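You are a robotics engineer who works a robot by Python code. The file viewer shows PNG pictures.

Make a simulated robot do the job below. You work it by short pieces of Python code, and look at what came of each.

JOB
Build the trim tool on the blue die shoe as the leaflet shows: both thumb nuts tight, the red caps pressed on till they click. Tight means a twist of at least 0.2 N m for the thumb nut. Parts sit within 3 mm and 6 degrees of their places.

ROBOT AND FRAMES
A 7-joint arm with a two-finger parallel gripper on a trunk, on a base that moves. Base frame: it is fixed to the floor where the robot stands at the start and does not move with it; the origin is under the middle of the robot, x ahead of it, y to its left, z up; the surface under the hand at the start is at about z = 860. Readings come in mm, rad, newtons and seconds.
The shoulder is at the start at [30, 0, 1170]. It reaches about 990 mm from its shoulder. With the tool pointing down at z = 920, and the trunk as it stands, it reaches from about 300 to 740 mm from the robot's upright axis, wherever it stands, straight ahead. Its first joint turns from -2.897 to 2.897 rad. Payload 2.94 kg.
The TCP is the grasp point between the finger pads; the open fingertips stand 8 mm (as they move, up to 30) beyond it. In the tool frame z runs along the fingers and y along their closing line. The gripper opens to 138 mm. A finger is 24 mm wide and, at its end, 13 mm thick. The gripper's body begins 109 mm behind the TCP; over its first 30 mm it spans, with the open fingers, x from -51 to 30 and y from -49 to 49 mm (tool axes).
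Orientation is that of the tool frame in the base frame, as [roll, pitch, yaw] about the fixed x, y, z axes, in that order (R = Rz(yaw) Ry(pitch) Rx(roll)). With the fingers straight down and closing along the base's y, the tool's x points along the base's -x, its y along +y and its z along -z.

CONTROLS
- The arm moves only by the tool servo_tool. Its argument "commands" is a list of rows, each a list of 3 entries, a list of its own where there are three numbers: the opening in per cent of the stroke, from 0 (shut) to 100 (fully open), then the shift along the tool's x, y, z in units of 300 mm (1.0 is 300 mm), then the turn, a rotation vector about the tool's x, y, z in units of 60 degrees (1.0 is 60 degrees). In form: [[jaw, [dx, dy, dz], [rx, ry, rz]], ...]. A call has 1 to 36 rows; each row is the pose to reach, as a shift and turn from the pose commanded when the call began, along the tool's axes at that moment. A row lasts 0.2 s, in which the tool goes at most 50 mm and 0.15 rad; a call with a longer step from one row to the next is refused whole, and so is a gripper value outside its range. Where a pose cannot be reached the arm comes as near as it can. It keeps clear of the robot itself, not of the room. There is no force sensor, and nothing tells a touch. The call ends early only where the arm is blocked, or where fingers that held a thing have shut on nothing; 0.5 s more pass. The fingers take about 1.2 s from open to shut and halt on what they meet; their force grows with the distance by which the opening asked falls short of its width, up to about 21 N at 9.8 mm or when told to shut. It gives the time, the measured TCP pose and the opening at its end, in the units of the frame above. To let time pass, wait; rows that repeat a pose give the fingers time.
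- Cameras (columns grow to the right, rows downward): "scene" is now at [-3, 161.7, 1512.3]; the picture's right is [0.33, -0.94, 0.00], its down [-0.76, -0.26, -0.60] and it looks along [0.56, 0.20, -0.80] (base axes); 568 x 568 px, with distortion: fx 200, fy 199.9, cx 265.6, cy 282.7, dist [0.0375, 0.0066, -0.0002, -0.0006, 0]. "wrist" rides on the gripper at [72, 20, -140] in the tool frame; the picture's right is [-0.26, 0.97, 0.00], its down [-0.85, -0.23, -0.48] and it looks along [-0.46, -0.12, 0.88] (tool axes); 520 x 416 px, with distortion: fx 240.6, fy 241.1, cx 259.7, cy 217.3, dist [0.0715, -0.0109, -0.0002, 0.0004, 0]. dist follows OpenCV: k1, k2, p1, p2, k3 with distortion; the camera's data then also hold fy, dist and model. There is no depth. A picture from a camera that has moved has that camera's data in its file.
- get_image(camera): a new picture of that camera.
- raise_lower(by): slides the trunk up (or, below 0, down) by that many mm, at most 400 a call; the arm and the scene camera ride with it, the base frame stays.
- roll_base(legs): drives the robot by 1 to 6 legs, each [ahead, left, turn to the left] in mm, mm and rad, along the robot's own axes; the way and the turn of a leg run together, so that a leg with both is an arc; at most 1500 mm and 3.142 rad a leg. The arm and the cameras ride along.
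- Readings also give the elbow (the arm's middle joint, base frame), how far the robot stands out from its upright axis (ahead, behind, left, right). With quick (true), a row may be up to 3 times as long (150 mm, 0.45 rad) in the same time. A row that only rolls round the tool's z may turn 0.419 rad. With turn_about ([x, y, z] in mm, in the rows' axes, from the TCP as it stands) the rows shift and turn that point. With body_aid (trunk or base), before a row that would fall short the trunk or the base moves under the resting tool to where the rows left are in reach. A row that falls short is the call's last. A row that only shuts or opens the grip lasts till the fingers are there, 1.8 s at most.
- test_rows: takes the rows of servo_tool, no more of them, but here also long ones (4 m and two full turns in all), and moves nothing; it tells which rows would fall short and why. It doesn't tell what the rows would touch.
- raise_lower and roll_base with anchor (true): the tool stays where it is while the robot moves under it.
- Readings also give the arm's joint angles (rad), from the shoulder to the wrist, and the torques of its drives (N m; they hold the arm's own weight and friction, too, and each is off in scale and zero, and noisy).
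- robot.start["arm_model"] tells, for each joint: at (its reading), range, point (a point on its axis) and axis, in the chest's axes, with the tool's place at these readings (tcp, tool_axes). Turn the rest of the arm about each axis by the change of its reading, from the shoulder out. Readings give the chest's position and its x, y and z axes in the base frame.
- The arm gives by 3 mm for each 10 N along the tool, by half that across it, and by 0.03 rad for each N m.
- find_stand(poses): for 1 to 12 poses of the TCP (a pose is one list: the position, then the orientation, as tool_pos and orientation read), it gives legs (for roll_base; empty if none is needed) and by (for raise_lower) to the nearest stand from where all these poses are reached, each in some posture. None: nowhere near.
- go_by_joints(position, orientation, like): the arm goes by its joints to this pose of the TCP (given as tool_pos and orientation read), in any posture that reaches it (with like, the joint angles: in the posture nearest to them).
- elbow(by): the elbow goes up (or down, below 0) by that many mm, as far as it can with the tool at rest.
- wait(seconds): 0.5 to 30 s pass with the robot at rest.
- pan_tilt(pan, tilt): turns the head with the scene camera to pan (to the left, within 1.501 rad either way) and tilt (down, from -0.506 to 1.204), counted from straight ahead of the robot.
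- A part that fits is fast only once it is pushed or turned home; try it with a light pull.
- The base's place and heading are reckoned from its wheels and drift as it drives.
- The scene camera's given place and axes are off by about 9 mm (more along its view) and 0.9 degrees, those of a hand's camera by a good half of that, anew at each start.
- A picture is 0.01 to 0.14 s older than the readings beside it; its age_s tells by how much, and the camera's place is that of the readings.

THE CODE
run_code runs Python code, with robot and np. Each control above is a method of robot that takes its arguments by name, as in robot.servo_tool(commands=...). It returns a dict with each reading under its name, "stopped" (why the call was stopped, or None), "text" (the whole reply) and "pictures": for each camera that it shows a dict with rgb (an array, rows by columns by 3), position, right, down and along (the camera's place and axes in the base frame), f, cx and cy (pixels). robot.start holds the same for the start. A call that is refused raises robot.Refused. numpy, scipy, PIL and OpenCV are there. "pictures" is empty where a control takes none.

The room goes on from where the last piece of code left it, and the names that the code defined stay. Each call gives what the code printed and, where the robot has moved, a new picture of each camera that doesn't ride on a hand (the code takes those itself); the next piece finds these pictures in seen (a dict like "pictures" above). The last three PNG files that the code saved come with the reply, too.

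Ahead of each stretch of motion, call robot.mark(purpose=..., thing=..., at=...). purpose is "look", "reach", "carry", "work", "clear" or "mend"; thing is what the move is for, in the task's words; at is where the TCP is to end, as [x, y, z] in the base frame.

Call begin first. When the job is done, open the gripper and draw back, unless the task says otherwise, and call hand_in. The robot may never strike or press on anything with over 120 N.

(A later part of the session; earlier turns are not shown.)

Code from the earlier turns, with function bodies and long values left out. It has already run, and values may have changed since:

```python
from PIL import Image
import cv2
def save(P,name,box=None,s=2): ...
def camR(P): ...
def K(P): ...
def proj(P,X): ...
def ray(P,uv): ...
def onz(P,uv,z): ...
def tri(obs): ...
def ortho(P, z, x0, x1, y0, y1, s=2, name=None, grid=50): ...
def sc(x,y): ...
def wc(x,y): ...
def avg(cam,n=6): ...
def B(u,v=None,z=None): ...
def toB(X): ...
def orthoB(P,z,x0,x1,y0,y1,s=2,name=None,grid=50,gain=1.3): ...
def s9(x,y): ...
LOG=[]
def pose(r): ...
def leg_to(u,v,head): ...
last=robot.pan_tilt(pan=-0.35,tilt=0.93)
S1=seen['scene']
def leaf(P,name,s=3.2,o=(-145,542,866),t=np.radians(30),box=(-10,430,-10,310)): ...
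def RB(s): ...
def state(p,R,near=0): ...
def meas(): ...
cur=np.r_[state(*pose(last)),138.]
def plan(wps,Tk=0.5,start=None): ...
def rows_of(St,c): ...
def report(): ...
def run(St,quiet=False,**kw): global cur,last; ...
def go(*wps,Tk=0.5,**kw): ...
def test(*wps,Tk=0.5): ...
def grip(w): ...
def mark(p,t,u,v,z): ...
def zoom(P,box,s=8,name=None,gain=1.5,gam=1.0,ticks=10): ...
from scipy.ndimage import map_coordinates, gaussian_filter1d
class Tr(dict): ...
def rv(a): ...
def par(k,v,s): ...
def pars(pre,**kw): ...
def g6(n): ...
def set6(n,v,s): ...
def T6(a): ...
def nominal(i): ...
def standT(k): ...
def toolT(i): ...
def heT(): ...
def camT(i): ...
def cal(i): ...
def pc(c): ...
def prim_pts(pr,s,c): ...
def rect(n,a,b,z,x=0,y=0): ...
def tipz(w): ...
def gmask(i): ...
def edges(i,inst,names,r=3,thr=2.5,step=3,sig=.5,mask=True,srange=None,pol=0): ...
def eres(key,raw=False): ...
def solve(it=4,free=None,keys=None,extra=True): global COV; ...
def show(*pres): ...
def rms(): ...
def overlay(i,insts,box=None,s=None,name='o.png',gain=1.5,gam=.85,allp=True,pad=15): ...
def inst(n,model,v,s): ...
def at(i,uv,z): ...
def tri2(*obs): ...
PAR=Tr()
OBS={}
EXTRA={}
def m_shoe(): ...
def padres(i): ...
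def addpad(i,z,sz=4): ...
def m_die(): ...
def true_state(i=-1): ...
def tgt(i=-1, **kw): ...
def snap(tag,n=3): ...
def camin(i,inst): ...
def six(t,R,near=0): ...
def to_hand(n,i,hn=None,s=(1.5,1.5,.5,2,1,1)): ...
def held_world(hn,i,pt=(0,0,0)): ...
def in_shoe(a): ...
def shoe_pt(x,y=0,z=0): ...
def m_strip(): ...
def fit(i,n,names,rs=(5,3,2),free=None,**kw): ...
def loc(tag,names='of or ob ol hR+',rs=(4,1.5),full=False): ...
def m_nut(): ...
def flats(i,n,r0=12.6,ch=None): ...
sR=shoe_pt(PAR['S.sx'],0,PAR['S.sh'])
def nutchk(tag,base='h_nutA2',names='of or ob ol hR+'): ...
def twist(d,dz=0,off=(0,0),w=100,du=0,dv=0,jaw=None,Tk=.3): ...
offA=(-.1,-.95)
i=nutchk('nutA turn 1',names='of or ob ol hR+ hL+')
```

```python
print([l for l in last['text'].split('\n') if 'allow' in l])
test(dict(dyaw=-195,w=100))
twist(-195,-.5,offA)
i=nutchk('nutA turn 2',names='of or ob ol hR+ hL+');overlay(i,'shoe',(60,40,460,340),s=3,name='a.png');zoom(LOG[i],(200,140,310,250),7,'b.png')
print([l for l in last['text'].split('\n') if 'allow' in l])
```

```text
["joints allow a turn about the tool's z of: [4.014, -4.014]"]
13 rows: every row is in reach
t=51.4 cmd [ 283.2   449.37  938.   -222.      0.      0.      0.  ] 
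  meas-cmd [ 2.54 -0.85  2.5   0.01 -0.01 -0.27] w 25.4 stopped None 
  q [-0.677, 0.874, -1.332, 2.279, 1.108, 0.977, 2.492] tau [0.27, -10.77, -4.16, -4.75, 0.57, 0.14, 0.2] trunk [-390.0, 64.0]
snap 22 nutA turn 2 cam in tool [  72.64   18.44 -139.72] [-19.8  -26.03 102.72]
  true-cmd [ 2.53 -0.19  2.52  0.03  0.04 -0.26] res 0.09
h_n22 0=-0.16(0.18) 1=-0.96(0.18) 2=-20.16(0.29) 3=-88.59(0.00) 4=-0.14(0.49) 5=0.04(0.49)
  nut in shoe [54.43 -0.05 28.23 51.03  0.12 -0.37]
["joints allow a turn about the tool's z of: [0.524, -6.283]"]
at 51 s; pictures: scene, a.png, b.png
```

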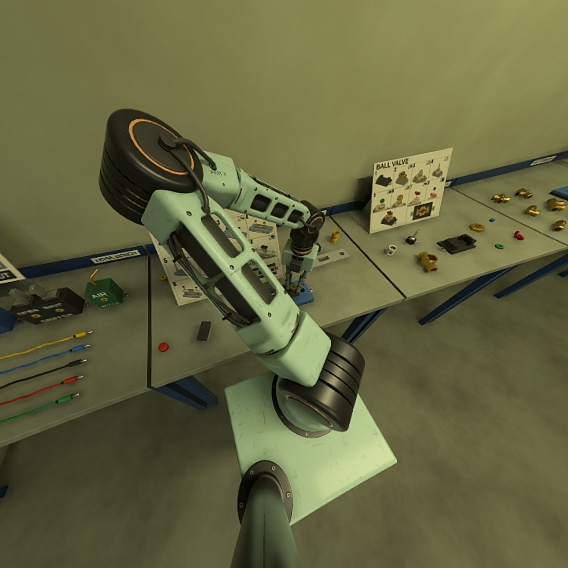

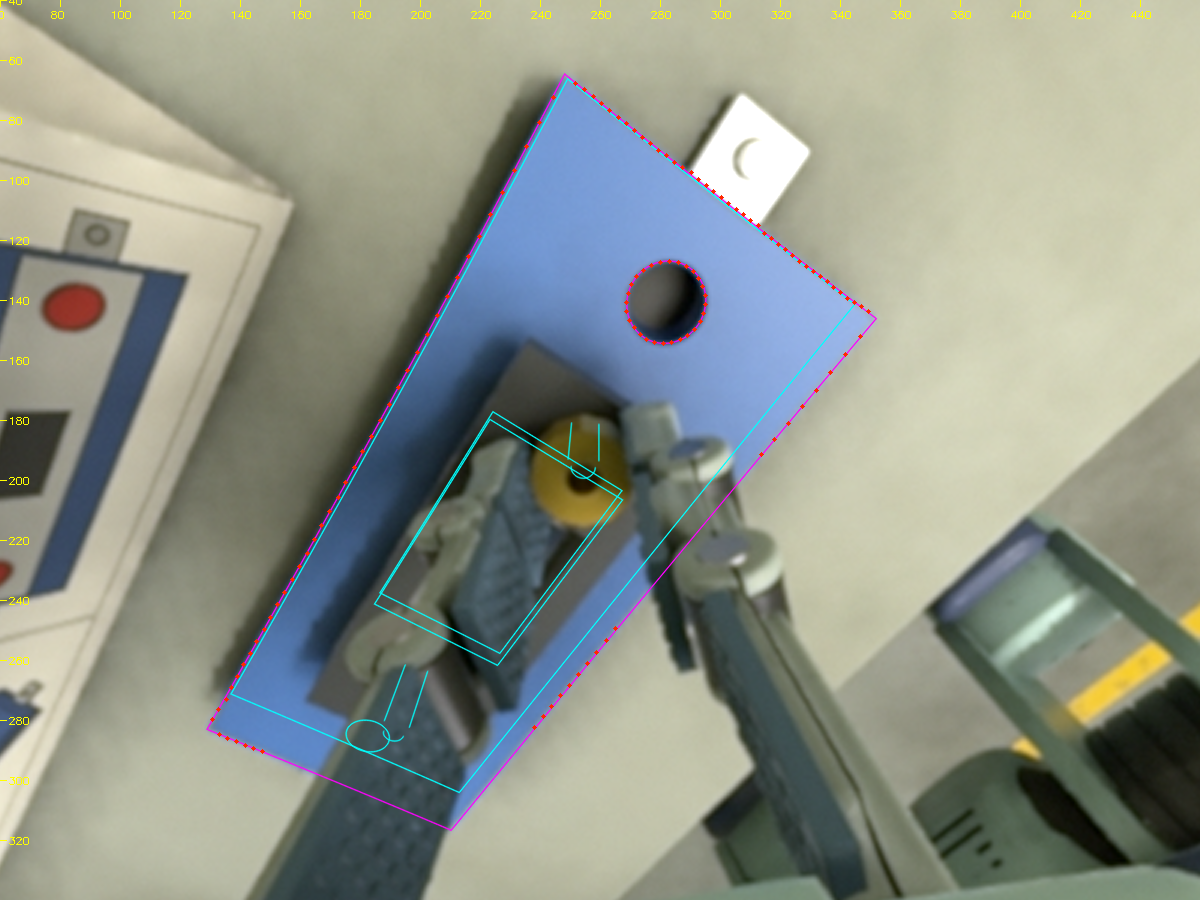

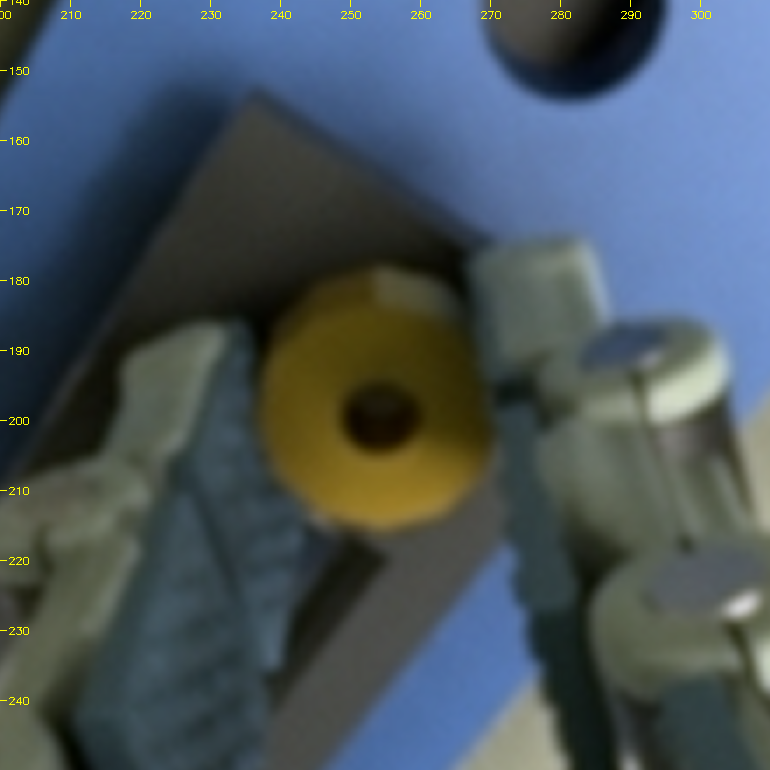

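```python
def rewind(u,v,z,d=360):
    go(dict(z=z,jaw=42,t=.3),Tk=.1,quiet=True)
    go(dict(u=u,v=v,dyaw=d,w=115),Tk=.3,quiet=True)
    grip(0)
rewind(284.1,450.0,940.8)
i=nutchk('nutA regrip',names='of or ob ol hR+')
twist(-360,-2.4,w=112)
i=nutchk('nutA turn 3',names='of or ob ol hR+');zoom(LOG[i],(200,140,310,250),7,'b.png')
```

```text
t=56.7 cmd [284.1 450.  940.8 138.    0.    0.    0. ] 
  meas-cmd [ 1.66  0.86 -1.    0.12  0.02 -0.14] w 24.9 stopped None 
  q [0.408, 0.34, 0.012, 2.276, -0.014, 0.525, -2.806] tau [-0.55, -12.62, 0.56, -6.08, -0.13, -0.09, 0.12] trunk [-390.0, 64.0]
snap 23 nutA regrip cam in tool [  72.29   20.71 -141.42] [-19.98 -26.02 102.72]
  true-cmd [ 2.48  0.07 -0.52  0.13 -0.02 -0.16] res 0.11
h_n23 0=-0.18(0.18) 1=0.28(0.18) 2=-20.10(0.29) 3=-88.59(0.00) 4=-0.16(0.49) 5=0.03(0.49)
  nut in shoe [54.41 -0.1  28.04 51.12  0.08 -0.28]
t=60.7 cmd [ 284.1  450.   938.4 -222.     0.     0.     0. ] 
  meas-cmd [ 1.43  0.67 -0.6  -0.39  0.19 -0.13] w 24.9 stopped None 
  q [-0.674, 0.885, -1.33, 2.279, 1.126, 0.981, 2.484] tau [-1.33, -11.21, -4.29, -3.83, 0.45, 0.67, 0.15] trunk [-390.0, 64.0]
snap 24 nutA turn 3 cam in tool [  72.69   22.27 -141.42] [-19.87 -25.87 102.72]
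  true-cmd [ 2.45 -0.11  0.23 -0.26  0.2  -0.16] res 0.17
h_n24 0=-0.03(0.20) 1=0.30(0.19) 2=-20.08(0.29) 3=-88.59(0.00) 4=-0.15(0.49) 5=0.03(0.50)
  nut in shoe [54.25 -0.08 26.41 50.73  0.3  -0.28]
at 61 s; pictures: scene, b.png
```

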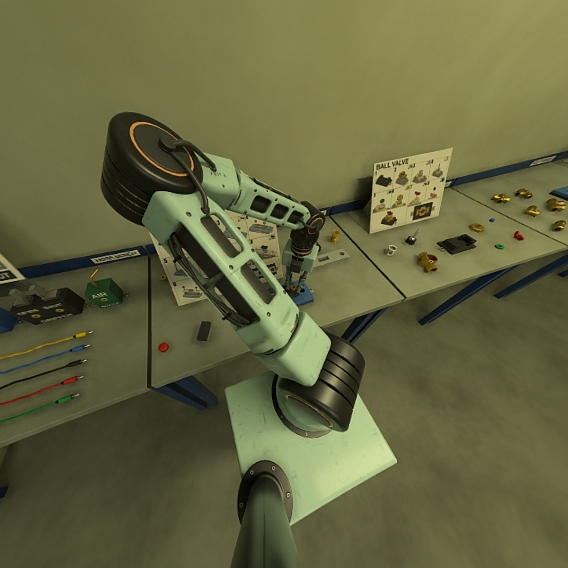

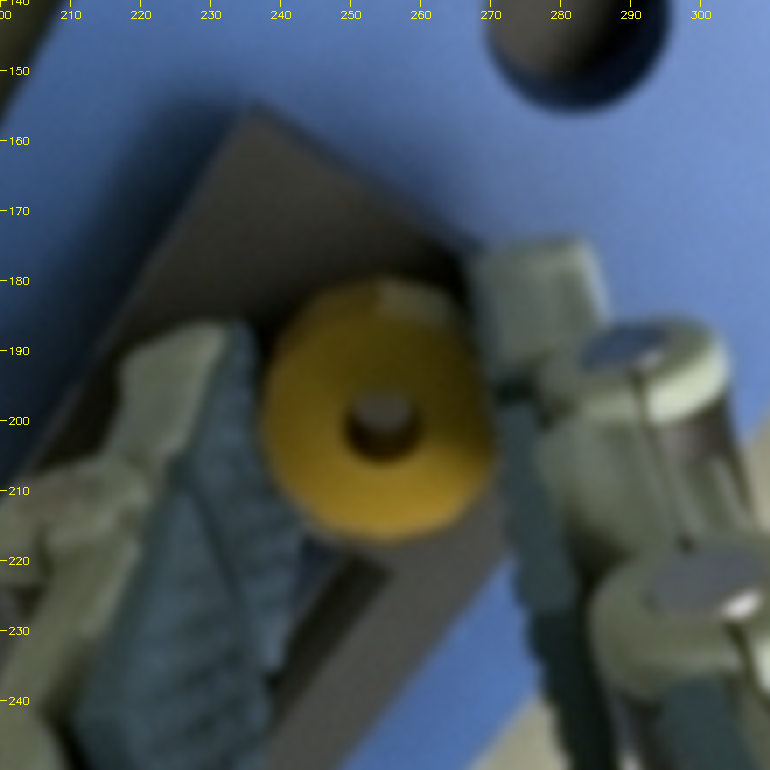

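```python
rewind(284.0,450.1,938.8)
i=nutchk('nutA regrip',names='of or ob ol hR+')
twist(-360,-2.1,w=112)
i=nutchk('nutA turn 4',names='of or ob ol hR+');zoom(LOG[i],(200,140,310,250),7,'b.png')
```

```text
t=66.2 cmd [284.  450.1 938.8 138.    0.    0.    0. ] 
  meas-cmd [ 2.84  0.23 -0.3   0.07 -0.21 -0.24] w 25.3 stopped None 
  q [0.417, 0.346, 0.026, 2.276, -0.03, 0.524, -2.789] tau [-0.7, -13.24, 1.74, -5.61, 0.27, -0.24, 0.05] trunk [-390.0, 64.0]
snap 25 nutA regrip cam in tool [  71.85   21.07 -139.98] [-19.99 -25.98 102.8 ]
  true-cmd [ 2.32 -0.22 -0.55  0.07 -0.26 -0.24] res 0.1
h_n25 0=0.09(0.20) 1=0.23(0.19) 2=-20.08(0.29) 3=-88.59(0.00) 4=-0.17(0.49) 5=0.01(0.50)
  nut in shoe [54.03 -0.23 26.04 51.06 -0.13 -0.36]
t=70.2 cmd [ 284.   450.1  936.7 -222.     0.     0.     0. ] 
  meas-cmd [ 1.35 -1.26  1.3  -0.11 -0.02  0.06] w 25.3 stopped None 
  q [-0.668, 0.885, -1.323, 2.278, 1.126, 0.981, 2.48] tau [-1.21, -11.9, -6.33, -5.67, 0.72, 0.1, 0.2] trunk [-390.0, 64.0]
snap 26 nutA turn 4 cam in tool [  74.07   20.13 -139.79] [-19.85 -26.   102.76]
  true-cmd [ 2.43 -0.35  0.56 -0.05  0.    0.03] res 0.16
h_n26 0=0.11(0.21) 1=0.14(0.19) 2=-20.09(0.29) 3=-88.59(0.00) 4=-0.11(0.49) 5=0.03(0.50)
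  nut in shoe [54.02 -0.14 25.04 50.95  0.07 -0.06]
at 70 s; pictures: scene, b.png
```

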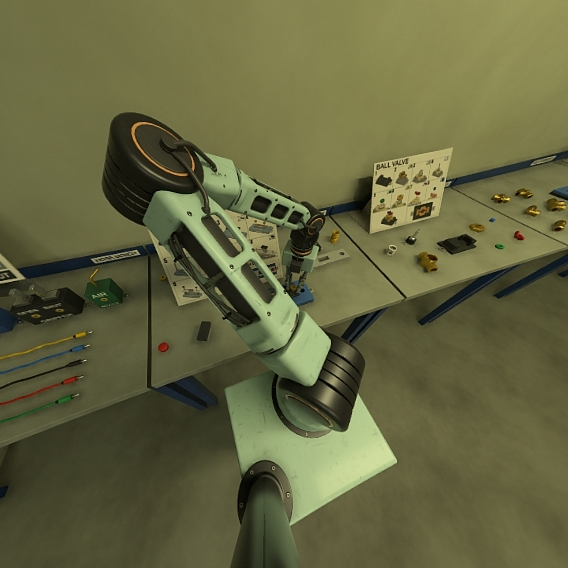

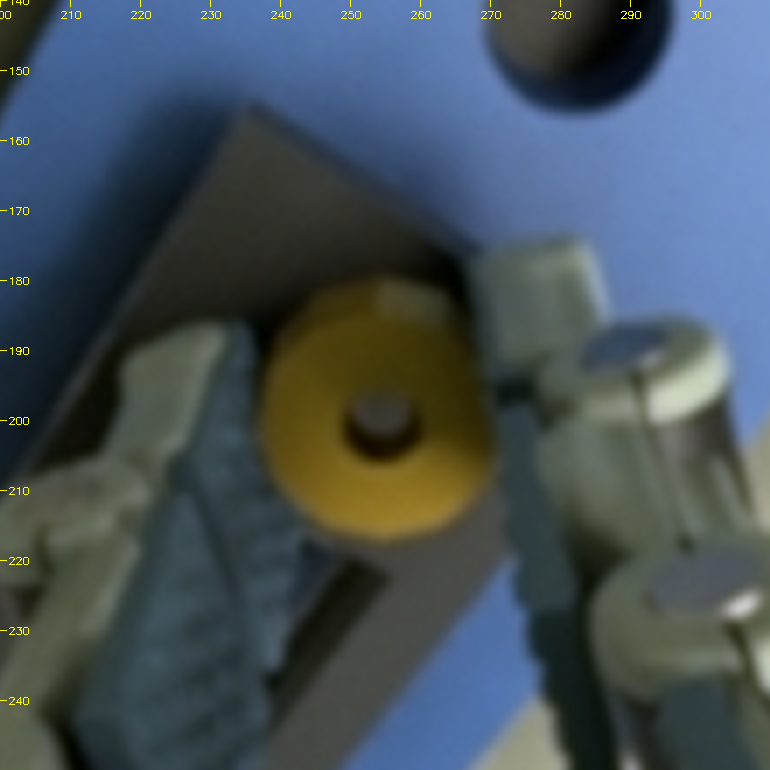

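```python
rewind(284.0,450.2,937.3)
for k in range(2):
    twist(-180,-.9,w=112)
    i=nutchk('nutA turn 5',names='of or ob ol'+(' hR+' if k else ' hL+'))
    if last['joint torques'][6]>.36: break
zoom(LOG[i],(200,140,310,250),7,'b.png')
```

```text
t=76.1 cmd [284.  450.2 937.3 138.    0.    0.    0. ] 
  meas-cmd [ 2.22  0.26 -0.3   0.24 -0.13 -0.32] w 25.1 stopped None 
  q [0.429, 0.353, 0.038, 2.276, -0.038, 0.513, -2.784] tau [-0.47, -12.95, 1.55, -5.63, 0.15, -0.28, 0.09] trunk [-390.0, 64.0]
t=78.4 cmd [284.  450.2 936.4 -42.    0.    0.    0. ] 
  meas-cmd [ 2.3  -1.74 -0.5   0.21 -0.1  -0.11] w 25.1 stopped None 
  q [-0.244, 0.449, -0.724, 2.279, 0.545, 0.585, -0.178] tau [0.23, -11.67, -2.59, -6.68, 0.11, -0.32, 0.16] trunk [-390.0, 64.0]
snap 27 nutA turn 5 cam in tool [  71.73   20.51 -139.85] [-20.04 -26.08 102.81]
  true-cmd [ 1.76 -1.02 -0.81  0.19 -0.04 -0.12] res 0.17
h_n27 0=-0.15(0.25) 1=-0.96(0.24) 2=-20.21(0.30) 3=-88.59(0.00) 4=-0.24(0.50) 5=0.06(0.50)
  nut in shoe [  52.84   -1.39   23.24 -128.82   -0.17    0.08]
t=80.8 cmd [ 284.   450.2  935.5 -222.     0.     0.     0. ] 
  meas-cmd [ 3.52 -0.22  0.7  -0.28 -0.15  0.01] w 25.1 stopped None 
  q [-0.663, 0.894, -1.318, 2.276, 1.134, 0.983, 2.478] tau [-0.79, -12.94, -5.65, -5.53, 0.41, 0.87, 0.12] trunk [-390.0, 64.0]
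snap 28 nutA turn 5 cam in tool [  71.81   19.29 -139.01] [-19.76 -26.1  102.6 ]
  true-cmd [ 3.12  0.37 -0.54 -0.16 -0.06  0.03] res 0.15
h_n28 0=0.29(0.22) 1=1.42(0.20) 2=-20.06(0.30) 3=-88.59(0.00) 4=-0.12(0.50) 5=0.05(0.50)
  nut in shoe [53.72 -0.19 22.76 50.83 -0.01 -0.08]
at 81 s; pictures: scene, b.png
```

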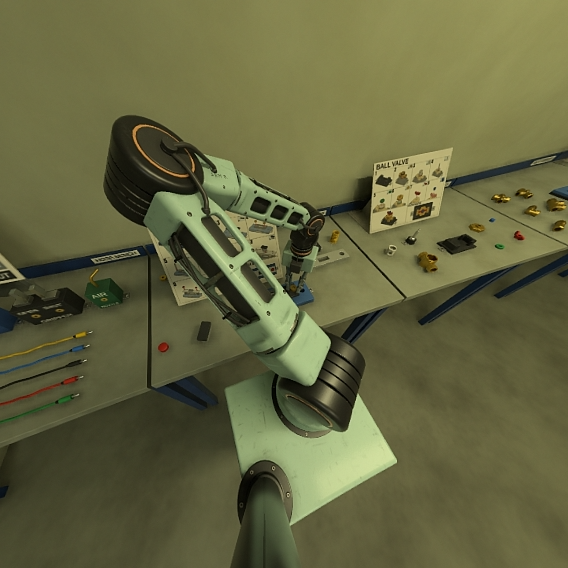

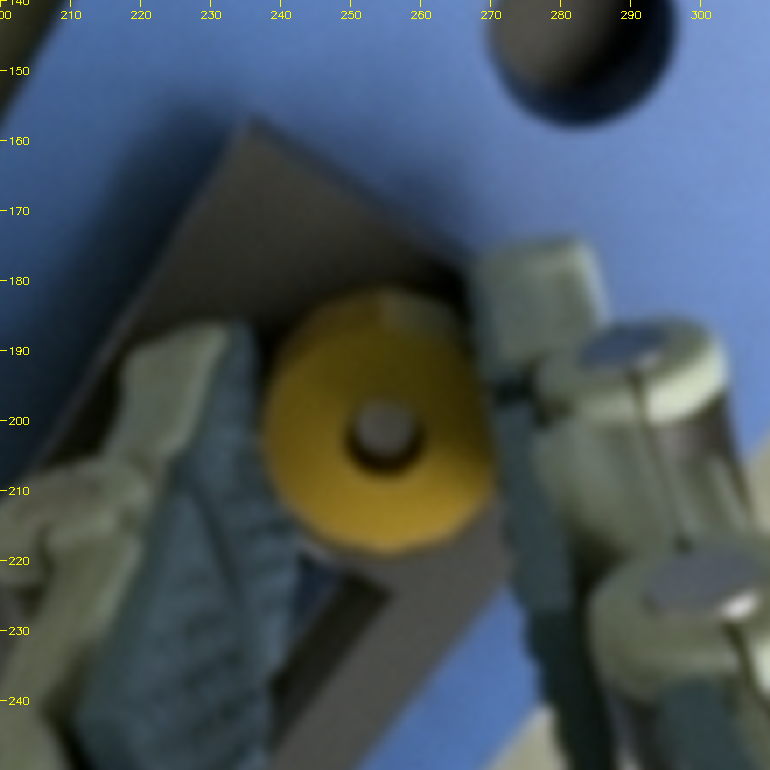

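```python
rewind(283.8,450.0,936.0,d=300)
i=nutchk('nutA regrip',base='h_n26',names='of or ob ol hR+');ims=[zoom(LOG[i],(225,170,285,230),5)]
for k in range(5):
    twist(-50,-.2,w=100,Tk=.2)
    i=nutchk('nutA turn 6',base='h_n26',names='of or ob ol');ims.append(zoom(LOG[i],(225,170,285,230),5))
    if last['joint torques'][6]>.3: break
Image.fromarray(np.hstack(ims)).save('b.png')
```

```text
t=85.6 cmd [283.8 450.  936.   78.    0.    0.    0. ] 
  meas-cmd [ 2.39  0.18  1.    0.31  0.08 -0.07] w 25.1 stopped None 
  q [0.213, 0.358, -0.202, 2.278, 0.138, 0.517, -1.901] tau [0.39, -12.75, -0.37, -5.7, -0.21, -0.2, 0.18] trunk [-390.0, 64.0]
snap 29 nutA regrip cam in tool [  71.76   20.98 -139.56] [-20.   -25.86 102.82]
  true-cmd [ 2.13 -0.18  0.18  0.27  0.01 -0.07] res 0.14
h_n29 0=0.04(0.21) 1=-0.14(0.19) 2=-19.99(0.29) 3=-88.59(0.00) 4=-0.06(0.49) 5=0.00(0.50)
  nut in shoe [53.89 -0.05 24.06 -8.73 -0.01 -0.13]
t=86.8 cmd [283.8 450.  935.8  28.    0.    0.    0. ] 
  meas-cmd [ 2.71  0.57  1.    0.12 -0.03 -0.19] w 25.1 stopped None 
  q [0.014, 0.382, -0.424, 2.276, 0.3, 0.534, -1.175] tau [-0.61, -11.32, -0.73, -4.44, 0.22, 0.26, 0.29] trunk [-390.0, 64.0]
snap 30 nutA turn 6 cam in tool [  73.29   19.35 -138.9 ] [-19.95 -26.01 102.75]
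  true-cmd [ 2.21  0.52  0.01  0.09 -0.03 -0.14] res 0.13
h_n30 0=0.19(0.20) 1=-0.26(0.18) 2=-19.99(0.29) 3=-88.59(0.00) 4=-0.10(0.49) 5=-0.01(0.49)
  nut in shoe [ 54.14   0.47  23.68 -58.91  -0.11  -0.21]
t=88.0 cmd [283.8 450.  935.6 -22.    0.    0.    0. ] 
  meas-cmd [ 3.36 -0.06  0.9  -0.02 -0.14 -0.04] w 25.1 stopped None 
  q [-0.176, 0.426, -0.646, 2.274, 0.473, 0.571, -0.461] tau [-1.39, -11.55, -0.89, -5.53, 0.26, 0.24, 0.33] trunk [-390.0, 64.0]
snap 31 nutA turn 6 cam in tool [  71.59   19.87 -138.59] [-19.99 -25.97 102.61]
  true-cmd [ 2.79  0.47 -0.1   0.09 -0.12 -0.02] res 0.13
h_n31 0=0.23(0.20) 1=-0.10(0.19) 2=-20.02(0.29) 3=-88.59(0.00) 4=-0.07(0.49) 5=-0.03(0.50)
  nut in shoe [  54.53    0.34   23.34 -108.92   -0.2    -0.03]
at 88 s; pictures: scene, b.png
```

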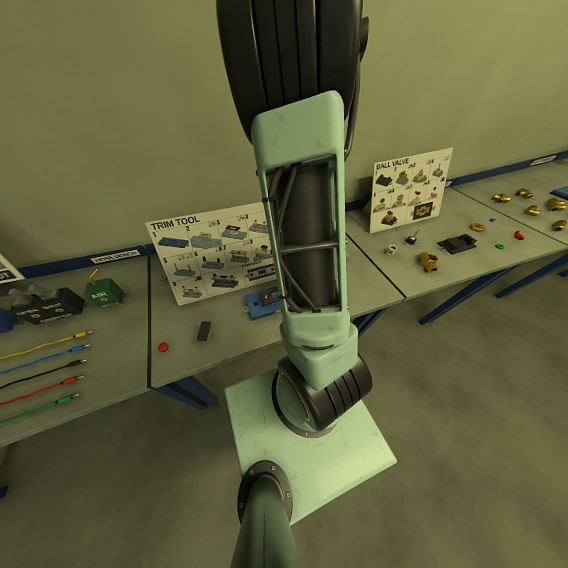

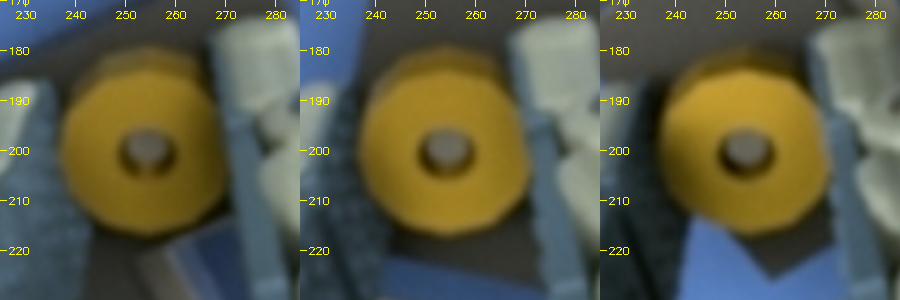

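```python
def phase(i,n,r0=12.6):
    c,R=camin(i,n);a0=np.arctan2(-c[1],-c[0]);an=a0+np.radians(np.arange(-62,63,2.));rr=np.arange(r0-2.5,r0+2.5,.05)
    X=np.stack([np.outer(np.cos(an),rr),np.outer(np.sin(an),rr),np.zeros((len(an),len(rr)))],-1);uv=pc((X.reshape(-1,3)-c)@R).reshape(len(an),len(rr),2)
    im=LOG[i]['rgb'].astype(float);im=im[...,0]-1.3*im[...,2]
    pf=map_coordinates(im,[uv[...,1],uv[...,0]],order=3);pf=(pf-pf[:,-5:].mean(1)[:,None])/(pf[:,:5].mean(1)-pf[:,-5:].mean(1))[:,None]
    r=rr[0]+pf.sum(1)*.05;A=np.c_[np.vander(an-a0,4),np.cos(12*an),np.sin(12*an)];x=np.linalg.lstsq(A,r,rcond=None)[0]
    return round((np.degrees(np.arctan2(x[-1],x[-2]))/12+15+PAR[n+'.3']+15)%30-15,1),round(np.hypot(*x[-2:]),2)
print([(j,phase(j,f'h_n{j}')) for j in range(19,32)])
ims=[]
for k in range(4):
    twist(-25,-.1,w=80,Tk=.2)
    i=nutchk('nutA turn 7',base='h_n31',names='of or ob ol');ims.append(zoom(LOG[i],(225,170,285,230),5));print('  phase',phase(i,f'h_n{i}'))
    if last['joint torques'][6]>.45: break
Image.fromarray(np.hstack(ims)).save('b.png')
```

```text
[(19, (np.float64(0.3), np.float64(0.07))), (20, (np.float64(-0.2), np.float64(0.06))), (21, (np.float64(4.7), np.float64(0.07))), (22, (np.float64(0.6), np.float64(0.09))), (23, (np.float64(-0.4), np.float64(0.1))), (24, (np.float64(0.1), np.float64(0.1))), (25, (np.float64(-0.1), np.float64(0.09))), (26, (np.float64(0.2), np.float64(0.09))), (27, (np.float64(-3.7), np.float64(0.07))), (28, (np.float64(-0.2), np.float64(0.07))), (29, (np.float64(-1.9), np.float64(0.08))), (30, (np.float64(0.2), np.float64(0.06))), (31, (np.float64(-0.7), np.float64(0.06)))]
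t=88.9 cmd [283.8 450.  935.5 -47.    0.    0.    0. ] 
  meas-cmd [ 3.24 -0.55  0.9   0.34  0.17 -0.39] w 25.1 stopped None 
  q [-0.264, 0.452, -0.742, 2.281, 0.553, 0.583, -0.099] tau [-1.81, -11.0, -0.53, -5.31, 0.66, 0.61, 0.33] trunk [-390.0, 64.0]
snap 32 nutA turn 7 cam in tool [  70.94   20.36 -139.75] [-19.79 -26.03 102.75]
  true-cmd [ 2.81 -0.02  0.02  0.34  0.11 -0.37] res 0.21
h_n32 0=0.14(0.19) 1=0.24(0.18) 2=-20.00(0.29) 3=-88.59(0.00) 4=-0.07(0.49) 5=-0.06(0.49)
  nut in shoe [  54.85    0.23   23.38 -133.67    0.03   -0.36]
  phase (np.float64(0.1), np.float64(0.05))
t=89.8 cmd [283.8 450.  935.4 -72.    0.    0.    0. ] 
  meas-cmd [ 2.59  0.73 -1.2   0.24 -0.32 -0.23] w 25.7 stopped None 
  q [-0.361, 0.506, -0.862, 2.278, 0.667, 0.63, 0.241] tau [-1.08, -12.6, -1.37, -5.89, 0.54, 0.82, 0.28] trunk [-390.0, 64.0]
snap 33 nutA turn 7 cam in tool [  72.37   19.11 -139.67] [-19.99 -25.87 102.97]
  true-cmd [ 2.27 -0.11 -1.03  0.15 -0.26 -0.17] res 0.18
h_n33 0=0.24(0.19) 1=1.22(0.19) 2=-19.88(0.29) 3=-88.59(0.00) 4=0.01(0.49) 5=-0.07(0.49)
  nut in shoe [  55.17    0.04   22.37 -158.86   -0.32   -0.2 ]
  phase (np.float64(4.2), np.float64(0.15))
t=90.8 cmd [283.8 450.  935.3 -97.    0.    0.    0. ] 
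  meas-cmd [ 1.07 -0.9  -2.    0.14 -0.2   0.08] w 25.4 stopped None 
  q [-0.428, 0.555, -0.946, 2.276, 0.756, 0.67, 0.597] tau [0.05, -12.31, -4.51, -7.6, 0.14, -0.51, 0.26] trunk [-390.0, 64.0]
snap 34 nutA turn 7 cam in tool [  72.79   21.29 -141.3 ] [-19.88 -25.97 102.68]
  true-cmd [ 0.62  0.04 -1.28  0.19 -0.2   0.12] res 0.16
h_n34 0=0.44(0.25) 1=2.62(0.21) 2=-19.81(0.29) 3=-88.59(0.00) 4=-0.02(0.50) 5=-0.05(0.50)
  nut in shoe [ 54.67  -0.69  22.07 176.18  -0.25   0.14]
  phase (np.float64(3.3), np.float64(0.05))
t=92.3 cmd [ 283.8  450.   935.2 -122.     0.     0.     0. ] 
  meas-cmd [ 1.9   0.3  -1.6   0.45 -0.13  0.28] w 25.4 stopped None 
  q [-0.499, 0.613, -1.045, 2.276, 0.85, 0.726, 0.948] tau [-0.11, -13.47, -5.53, -6.08, -0.2, -0.02, 0.36] trunk [-390.0, 64.0]
snap 35 nutA turn 7 cam in tool [  73.57   19.78 -140.17] [-20.02 -25.98 102.84]
  true-cmd [ 1.23  0.5  -1.68  0.37 -0.1   0.23] res 0.24
h_n35 0=0.25(0.23) 1=2.54(0.21) 2=-19.77(0.29) 3=-88.59(0.00) 4=-0.00(0.50) 5=-0.04(0.50)
  nut in shoe [ 54.72  -0.96  21.61 151.37  -0.14   0.24]
  phase (np.float64(7.9), np.float64(1.21))
at 92 s; pictures: scene, b.png
```

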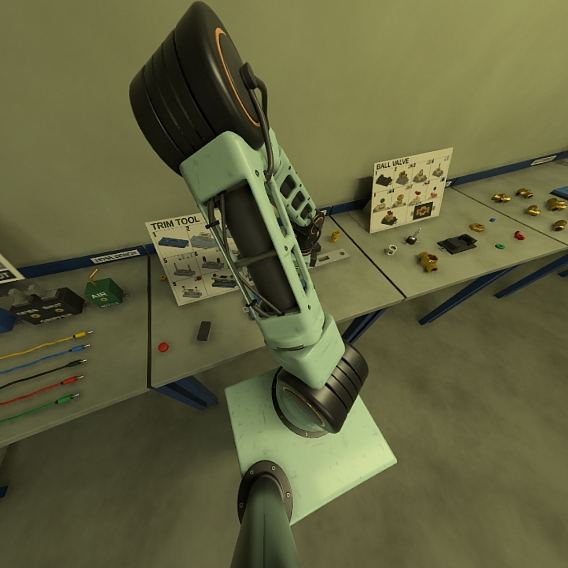

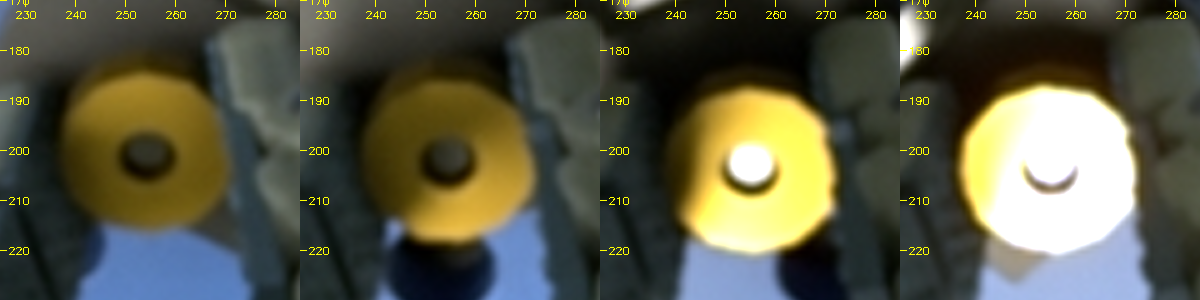

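```python
inst('strip2','strip',[*shoe_pt(0,0,22.3),-1.5,0,0],(2,2,2,2,2,2))
for r in (3,1.5):
    for i in (33,34,35): edges(i,'strip2','ol of ob pl',r)
    solve(free=('strip2.',),keys=[k for k in OBS if k[1]=='strip2'],rb=r*.6)
show('strip2');print(in_shoe(g6('strip2')))
ims=[]
for i in range(28,36):
    c=held_world(f'h_n{i}',i)
    im=orthoB(cal(i),c[2],c[0]-17,c[0]+17,c[1]-17,c[1]+17,10,grid=0,gain=1.0 if i>33 else 1.8)[:338,:338].copy()
    cv2.putText(im,str(i),(5,20),0,.6,(255,255,255),1);ims.append(im)
Image.fromarray(np.vstack([np.hstack(ims[:4]),np.hstack(ims[4:])])).save('b.png')
overlay(34,'strip2 shoe',(100,0,420,300),s=3.5,name='a.png',allp=False)
```

```text
strip2 0=233.32(0.07) 1=452.30(0.08) 2=904.65(0.33) 3=-1.55(0.11) 4=0.24(0.45) 5=2.90(0.32)
[ 1.03  0.96 25.47  0.04  0.16  2.91]
at 92 s; pictures: b.png, a.png
```

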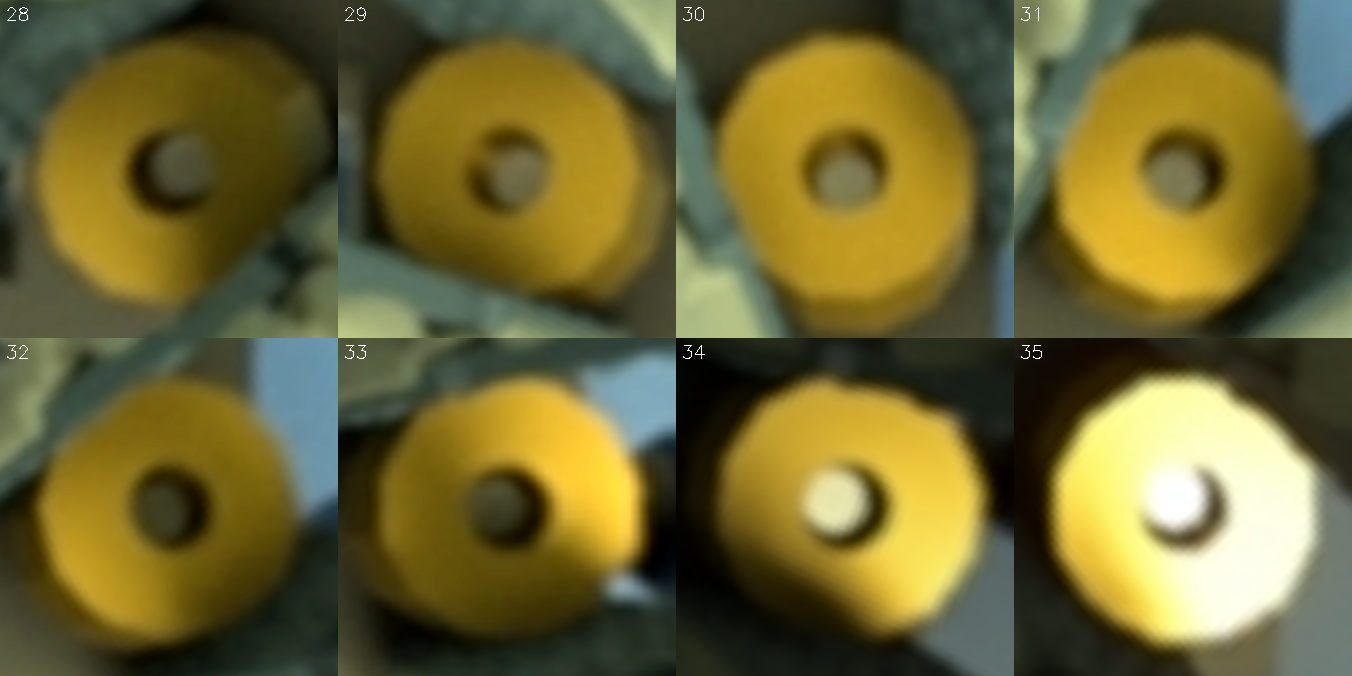

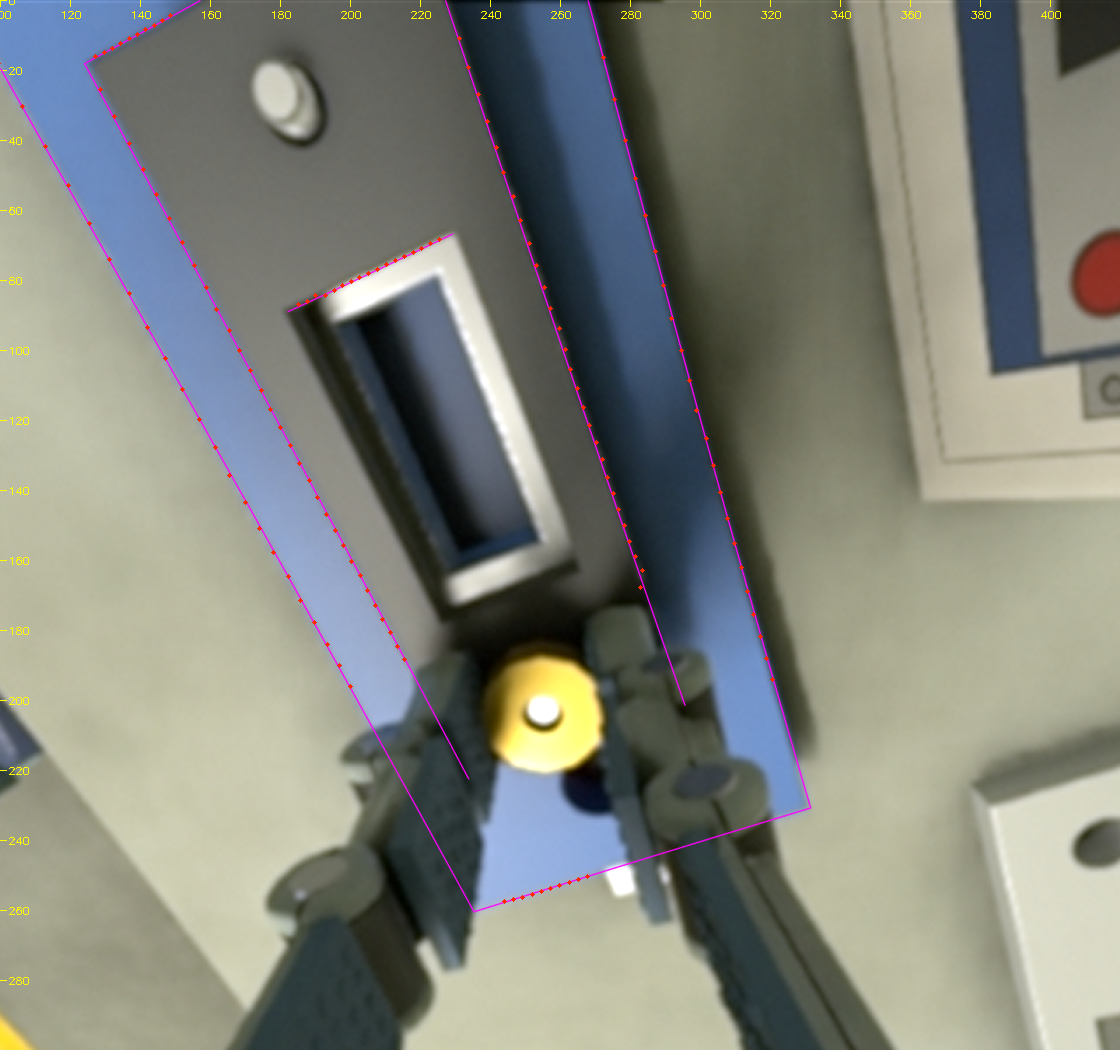

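```python
for i in (33,34,35): OBS.pop((i,'strip2'),None)
def stripfit(i,names='ol of ob pl or',z=23.5,t=1):
    n=f'strip_{i}';inst(n,'strip',[*shoe_pt(.5,.5,z),-1.5,0,t],(2,2,4,2,1,4));fit(i,n,names,rs=(4,2.5,1.5))
    print(i,'plate',in_shoe(g6(n)),'tool z',(true_state(i)[2]-PAR['shoe.2']).round(2),'res',np.median(abs(eres((i,n),True))).round(2));OBS.pop((i,n))
for i in (21,27,31,32,33,34,35): stripfit(i,'ol of ob pl' if i>32 else 'ol uf ob pl pf')
def phase(i,n,r0=12.6,lum=False):
    c,R=camin(i,n);a0=np.arctan2(-c[1],-c[0]);an=a0+np.radians(np.arange(-62,63,2.));rr=np.arange(r0-2.5,r0+2.5,.05)
    if lum: an=an+np.pi
    X=np.stack([np.outer(np.cos(an),rr),np.outer(np.sin(an),rr),np.zeros((len(an),len(rr)))],-1);uv=pc((X.reshape(-1,3)-c)@R).reshape(len(an),len(rr),2)
    im=LOG[i]['rgb'].astype(float);im=im[...,0] if lum else im[...,0]-1.3*im[...,2]
    pf=map_coordinates(im,[uv[...,1],uv[...,0]],order=3);pf=(pf-pf[:,-5:].mean(1)[:,None])/(pf[:,:5].mean(1)-pf[:,-5:].mean(1))[:,None]
    r=rr[0]+pf.sum(1)*.05;A=np.c_[np.vander(an-a0,4),np.cos(12*an),np.sin(12*an)];x=np.linalg.lstsq(A,r,rcond=None)[0]
    return float(round((np.degrees(np.arctan2(x[-1],x[-2]))/12+15+PAR[n+'.3']+15)%30-15,1)),float(round(np.hypot(*x[-2:]),2))
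for j in range(29,36): print(j,phase(j,f'h_n{j}'),phase(j,f'h_n{j}',lum=True),LOG[j]['cmd'][3])
```

```text
21 plate [ 2.02  0.02 23.94  0.25 -0.2   2.77] tool z 62.61 res 0.24
27 plate [ 1.5   0.03 24.03 -0.16  0.55  1.56] tool z 56.41 res 0.14
31 plate [ 2.7   0.22 25.55  0.55 -1.89  4.52] tool z 56.31 res 0.21
32 plate [ 1.44  0.33 25.1  -0.04  0.52  2.7 ] tool z 56.34 res 0.1
33 plate [ 1.23  0.89 25.21 -0.01 -0.04  2.03] tool z 55.19 res 0.11
34 plate [ 0.98  1.27 26.43  0.08 -0.17  1.92] tool z 54.84 res 0.1
35 plate [ 2.11  1.07 25.79 -0.3   1.17  4.96] tool z 54.34 res 0.19
29 (-1.9, 0.08) (-5.1, 1.12) 78.0
30 (0.2, 0.06) (-8.9, 0.09) 28.0
31 (-0.7, 0.06) (-1.0, 0.09) -22.0
32 (0.1, 0.05) (-1.1, 0.05) -47.0
33 (4.2, 0.15) (7.7, 0.18) -72.0
34 (3.3, 0.05) (1.6, 0.1) -97.0
35 (7.9, 1.21) (4.4, 0.13) -122.0
at 92 s; pictures: none, as the robot has not moved
```

```python
ims=[orthoB(cal(i),901.5,150,260,415,490,6,grid=10,gain=2) for i in (21,31,27,32,33,35)]
Image.fromarray(np.vstack([np.hstack(ims[:2]),np.hstack(ims[2:4]),np.hstack(ims[4:])])).save('a.png')
```

```text
at 92 s; pictures: a.png
```

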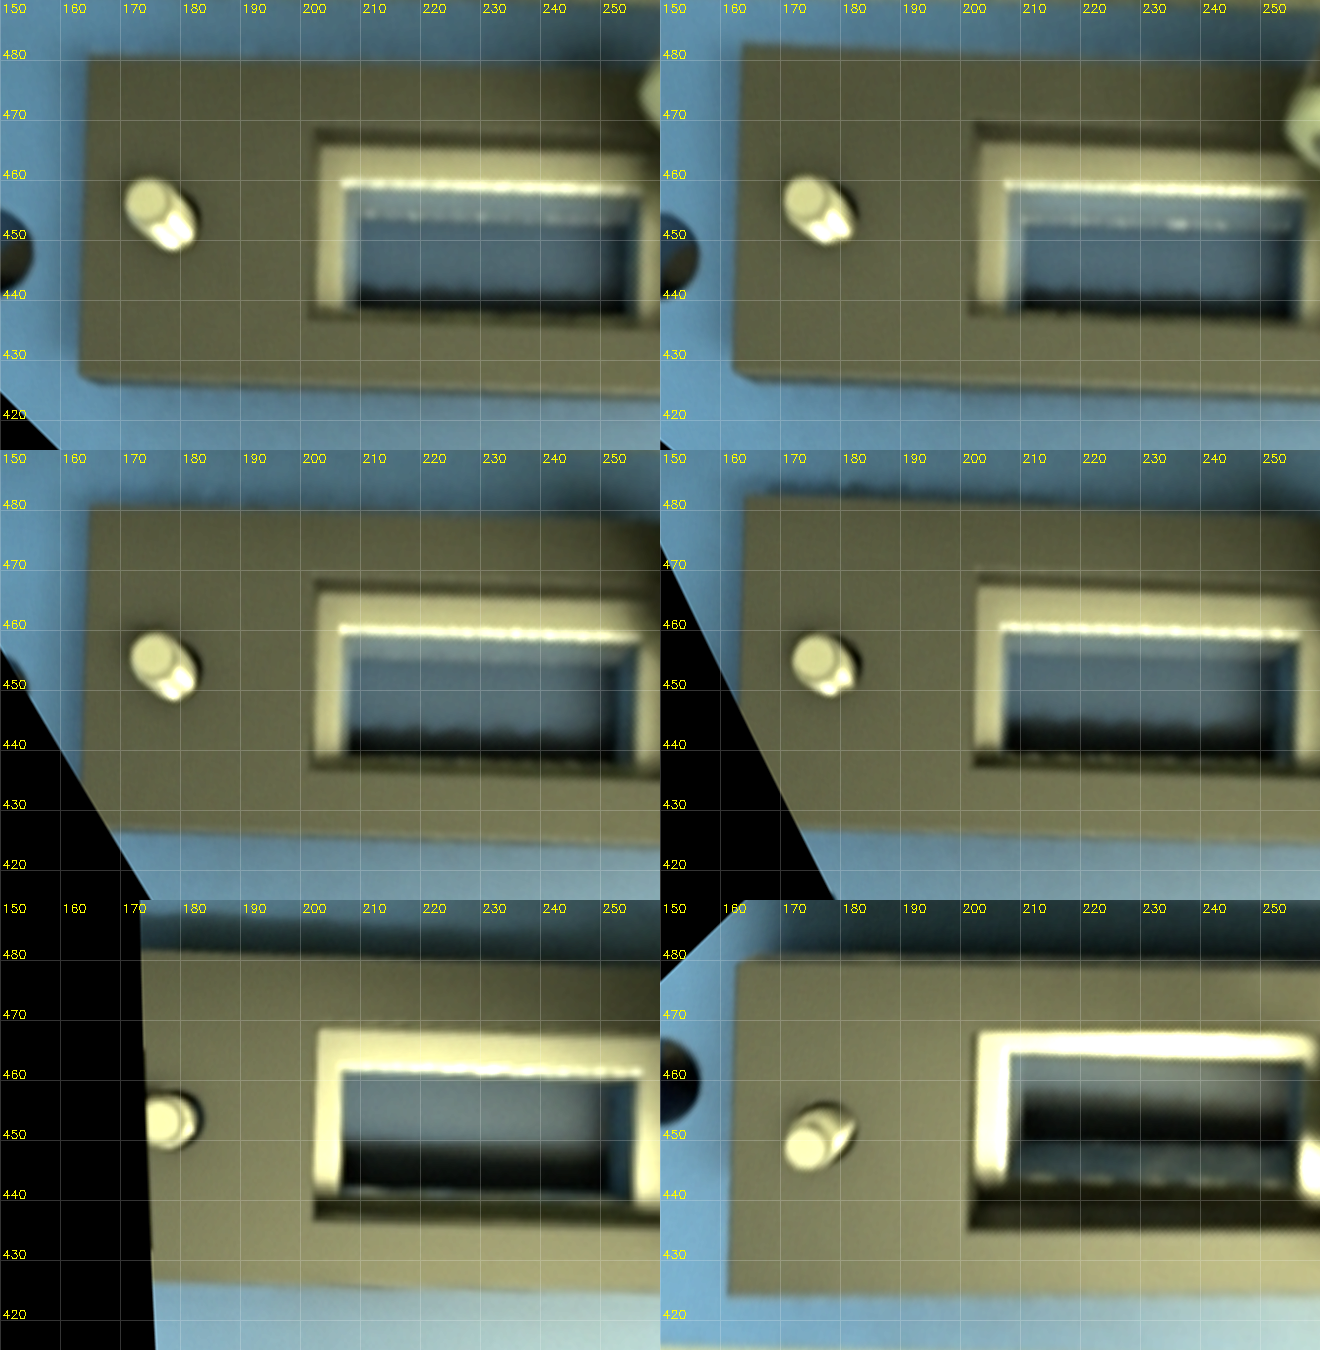

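```python
def wview(i,g=1.0):
    c=held_world(f'h_n{i}',i)
    im=orthoB(cal(i),c[2],c[0]-17,c[0]+17,c[1]-17,c[1]+17,13,grid=0,gain=g)[:440,:440].copy()
    for a in range(0,360,30):
        d=np.array([np.cos(np.radians(a+15)),-np.sin(np.radians(a+15))]);cv2.line(im,tuple((221+d*185).astype(int).tolist()),tuple((221+d*210).astype(int).tolist()),(255,0,0),1)
    cv2.putText(im,str(i),(5,20),0,.6,(255,255,255),1);return im
twist(-15,0,w=40,Tk=.2)
i=nutchk('nutA turn 8',base='h_n35',names='of or ob ol');print(phase(i,f'h_n{i}'),phase(i,f'h_n{i}',lum=True))
Image.fromarray(np.hstack([wview(j,.9) for j in (34,35,36)])).save('b.png')
```

```text
t=93.2 cmd [ 283.8  450.   935.2 -137.     0.     0.     0. ] 
  meas-cmd [ 2.14  0.49 -1.7   0.55 -0.06  0.23] w 25.4 stopped None 
  q [-0.529, 0.651, -1.091, 2.274, 0.899, 0.759, 1.164] tau [-0.08, -12.03, -5.63, -5.55, 0.15, 0.02, 0.38] trunk [-390.0, 64.0]
snap 36 nutA turn 8 cam in tool [  73.39   19.57 -141.02] [-19.85 -26.08 102.74]
  true-cmd [ 1.78  1.26 -1.36  0.62 -0.1   0.26] res 0.25
h_n36 0=0.01(0.21) 1=2.62(0.21) 2=-19.65(0.29) 3=-88.59(0.00) 4=0.06(0.50) 5=-0.03(0.50)
  nut in shoe [ 55.01  -0.57  22.05 136.62  -0.17   0.24]
(-3.1, 2.26) (4.9, 0.14)
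at 93 s; pictures: scene, b.png
```

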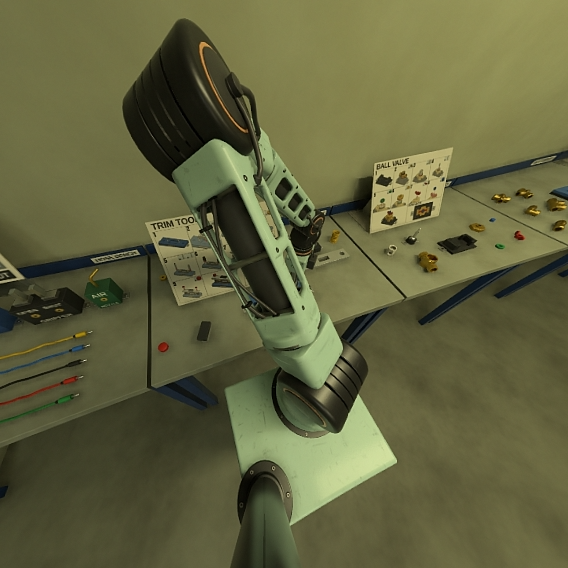

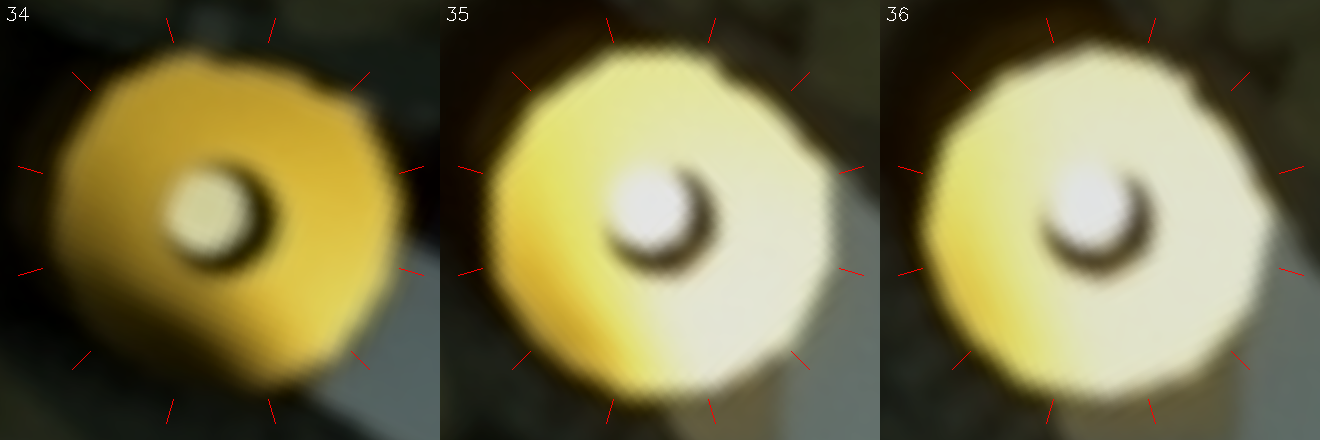

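```python
js=[]
for k in range(4):
    twist(-17,0,w=45,Tk=.2)
    i=nutchk('nutA turn 9',base=f'h_n{i}',names='of or ob ol');js.append(i);p1,p2=phase(i,f'h_n{i}'),phase(i,f'h_n{i}',lum=True);print(p1,p2)
    if last['joint torques'][6]>.5 or last['gripper_width']>25.6: break
Image.fromarray(np.hstack([wview(j,1.3) for j in js])).save('b.png')
```

```text
t=94.2 cmd [ 283.8  450.   935.2 -154.     0.     0.     0. ] 
  meas-cmd [ 1.43  1.98 -1.2   0.08 -0.01 -0.11] w 26.1 stopped None 
  q [-0.578, 0.709, -1.157, 2.274, 0.97, 0.808, 1.419] tau [0.16, -11.5, -6.11, -4.34, -0.57, 0.43, 0.19] trunk [-390.0, 64.0]
snap 37 nutA turn 9 cam in tool [  73.24   20.06 -139.74] [-19.8  -26.   102.73]
  true-cmd [ 1.09  3.38 -1.28  0.09  0.01 -0.04] res 0.14
h_n37 0=0.14(0.21) 1=4.42(0.21) 2=-19.44(0.29) 3=-88.59(0.00) 4=0.14(0.50) 5=-0.03(0.50)
  nut in shoe [ 54.52  -0.54  22.35 119.08  -0.12  -0.08]
(-13.2, 5.38) (-14.4, 0.2)
at 94 s; pictures: scene, b.png
```

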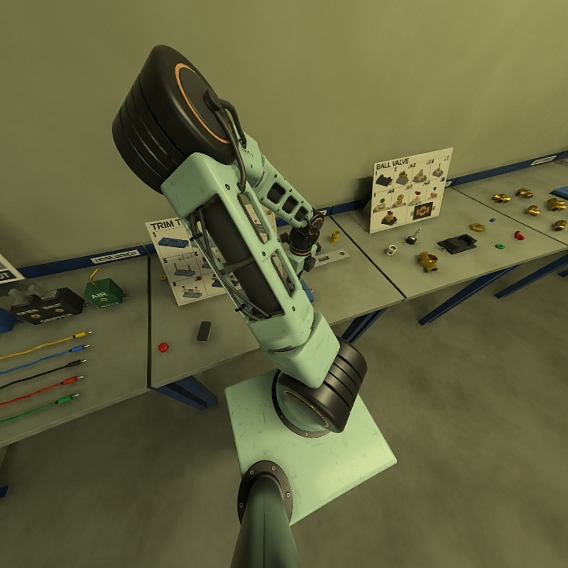

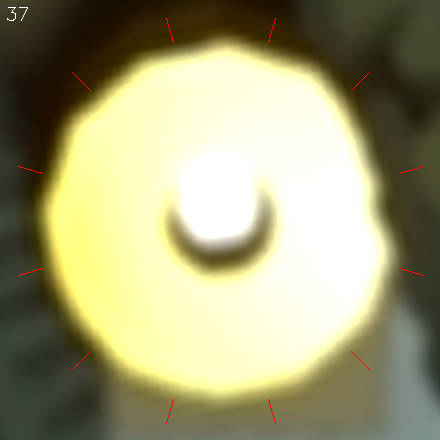

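```python
nb=at(1,wc(810,576.5),873);print('nutB',nb)
inst('nutB','nut',[*nb,0,0,0],[8,8,8,0,0,0]);EXTRA['nutB_on']=lambda:(PAR['nutB.2']-PAR['N.h']-PAR['T.z'])/.2
# leaflet's top left corner: on the plane of its left edge
P1=cal(1);d=toB(ray(P1,wc(843,862)));p=toB(P1['position']);bl=at(1,wc(727,433),860);n=rv([0,0,-1.56])@[1,0,0];print('leaf TL',p+d*((bl-p)@n)/(d@n))
print('AIR box',at(1,wc(1100,480),900),toB(onz(S1,(108,296),900)),'lever',toB(onz(S1,(98,269),950)),toB(onz(S1,(92,281),930)),toB(onz(S1,(97,286),900)))
print('punch',tri2((1,wc(551,313)),(0,wc(779,38))))
W=(dict(z=985,sp=130),dict(u=-190,v=490,z=990,yaw=-90,tv=-13),dict(u=nb[0]-22,v=nb[1],z=960,sp=170),dict(u=nb[0]-15,z=925,sp=70))
test(*W);test(*W,dict(u=nb[0]-6,z=893))
save(S1,'s.png',(0,190,300,390),4)
```

```text
nutB [-168.91  710.5   873.  ]
leaf TL [-123.48  714.69 1134.67]
AIR box [-390.06  667.26  900.  ] [-344.85  660.17  900.  ] lever [-353.81  752.33  950.  ] [-380.99  721.09  930.  ] [-383.8   721.89  900.  ]
punch (array([-28.85, 428.71, 897.  ]), [array([-0.1, -0.2]), array([0.3, 0.1])])
25 rows: every row is in reach
26 rows: every row is in reach
at 94 s; pictures: scene, s.png
```

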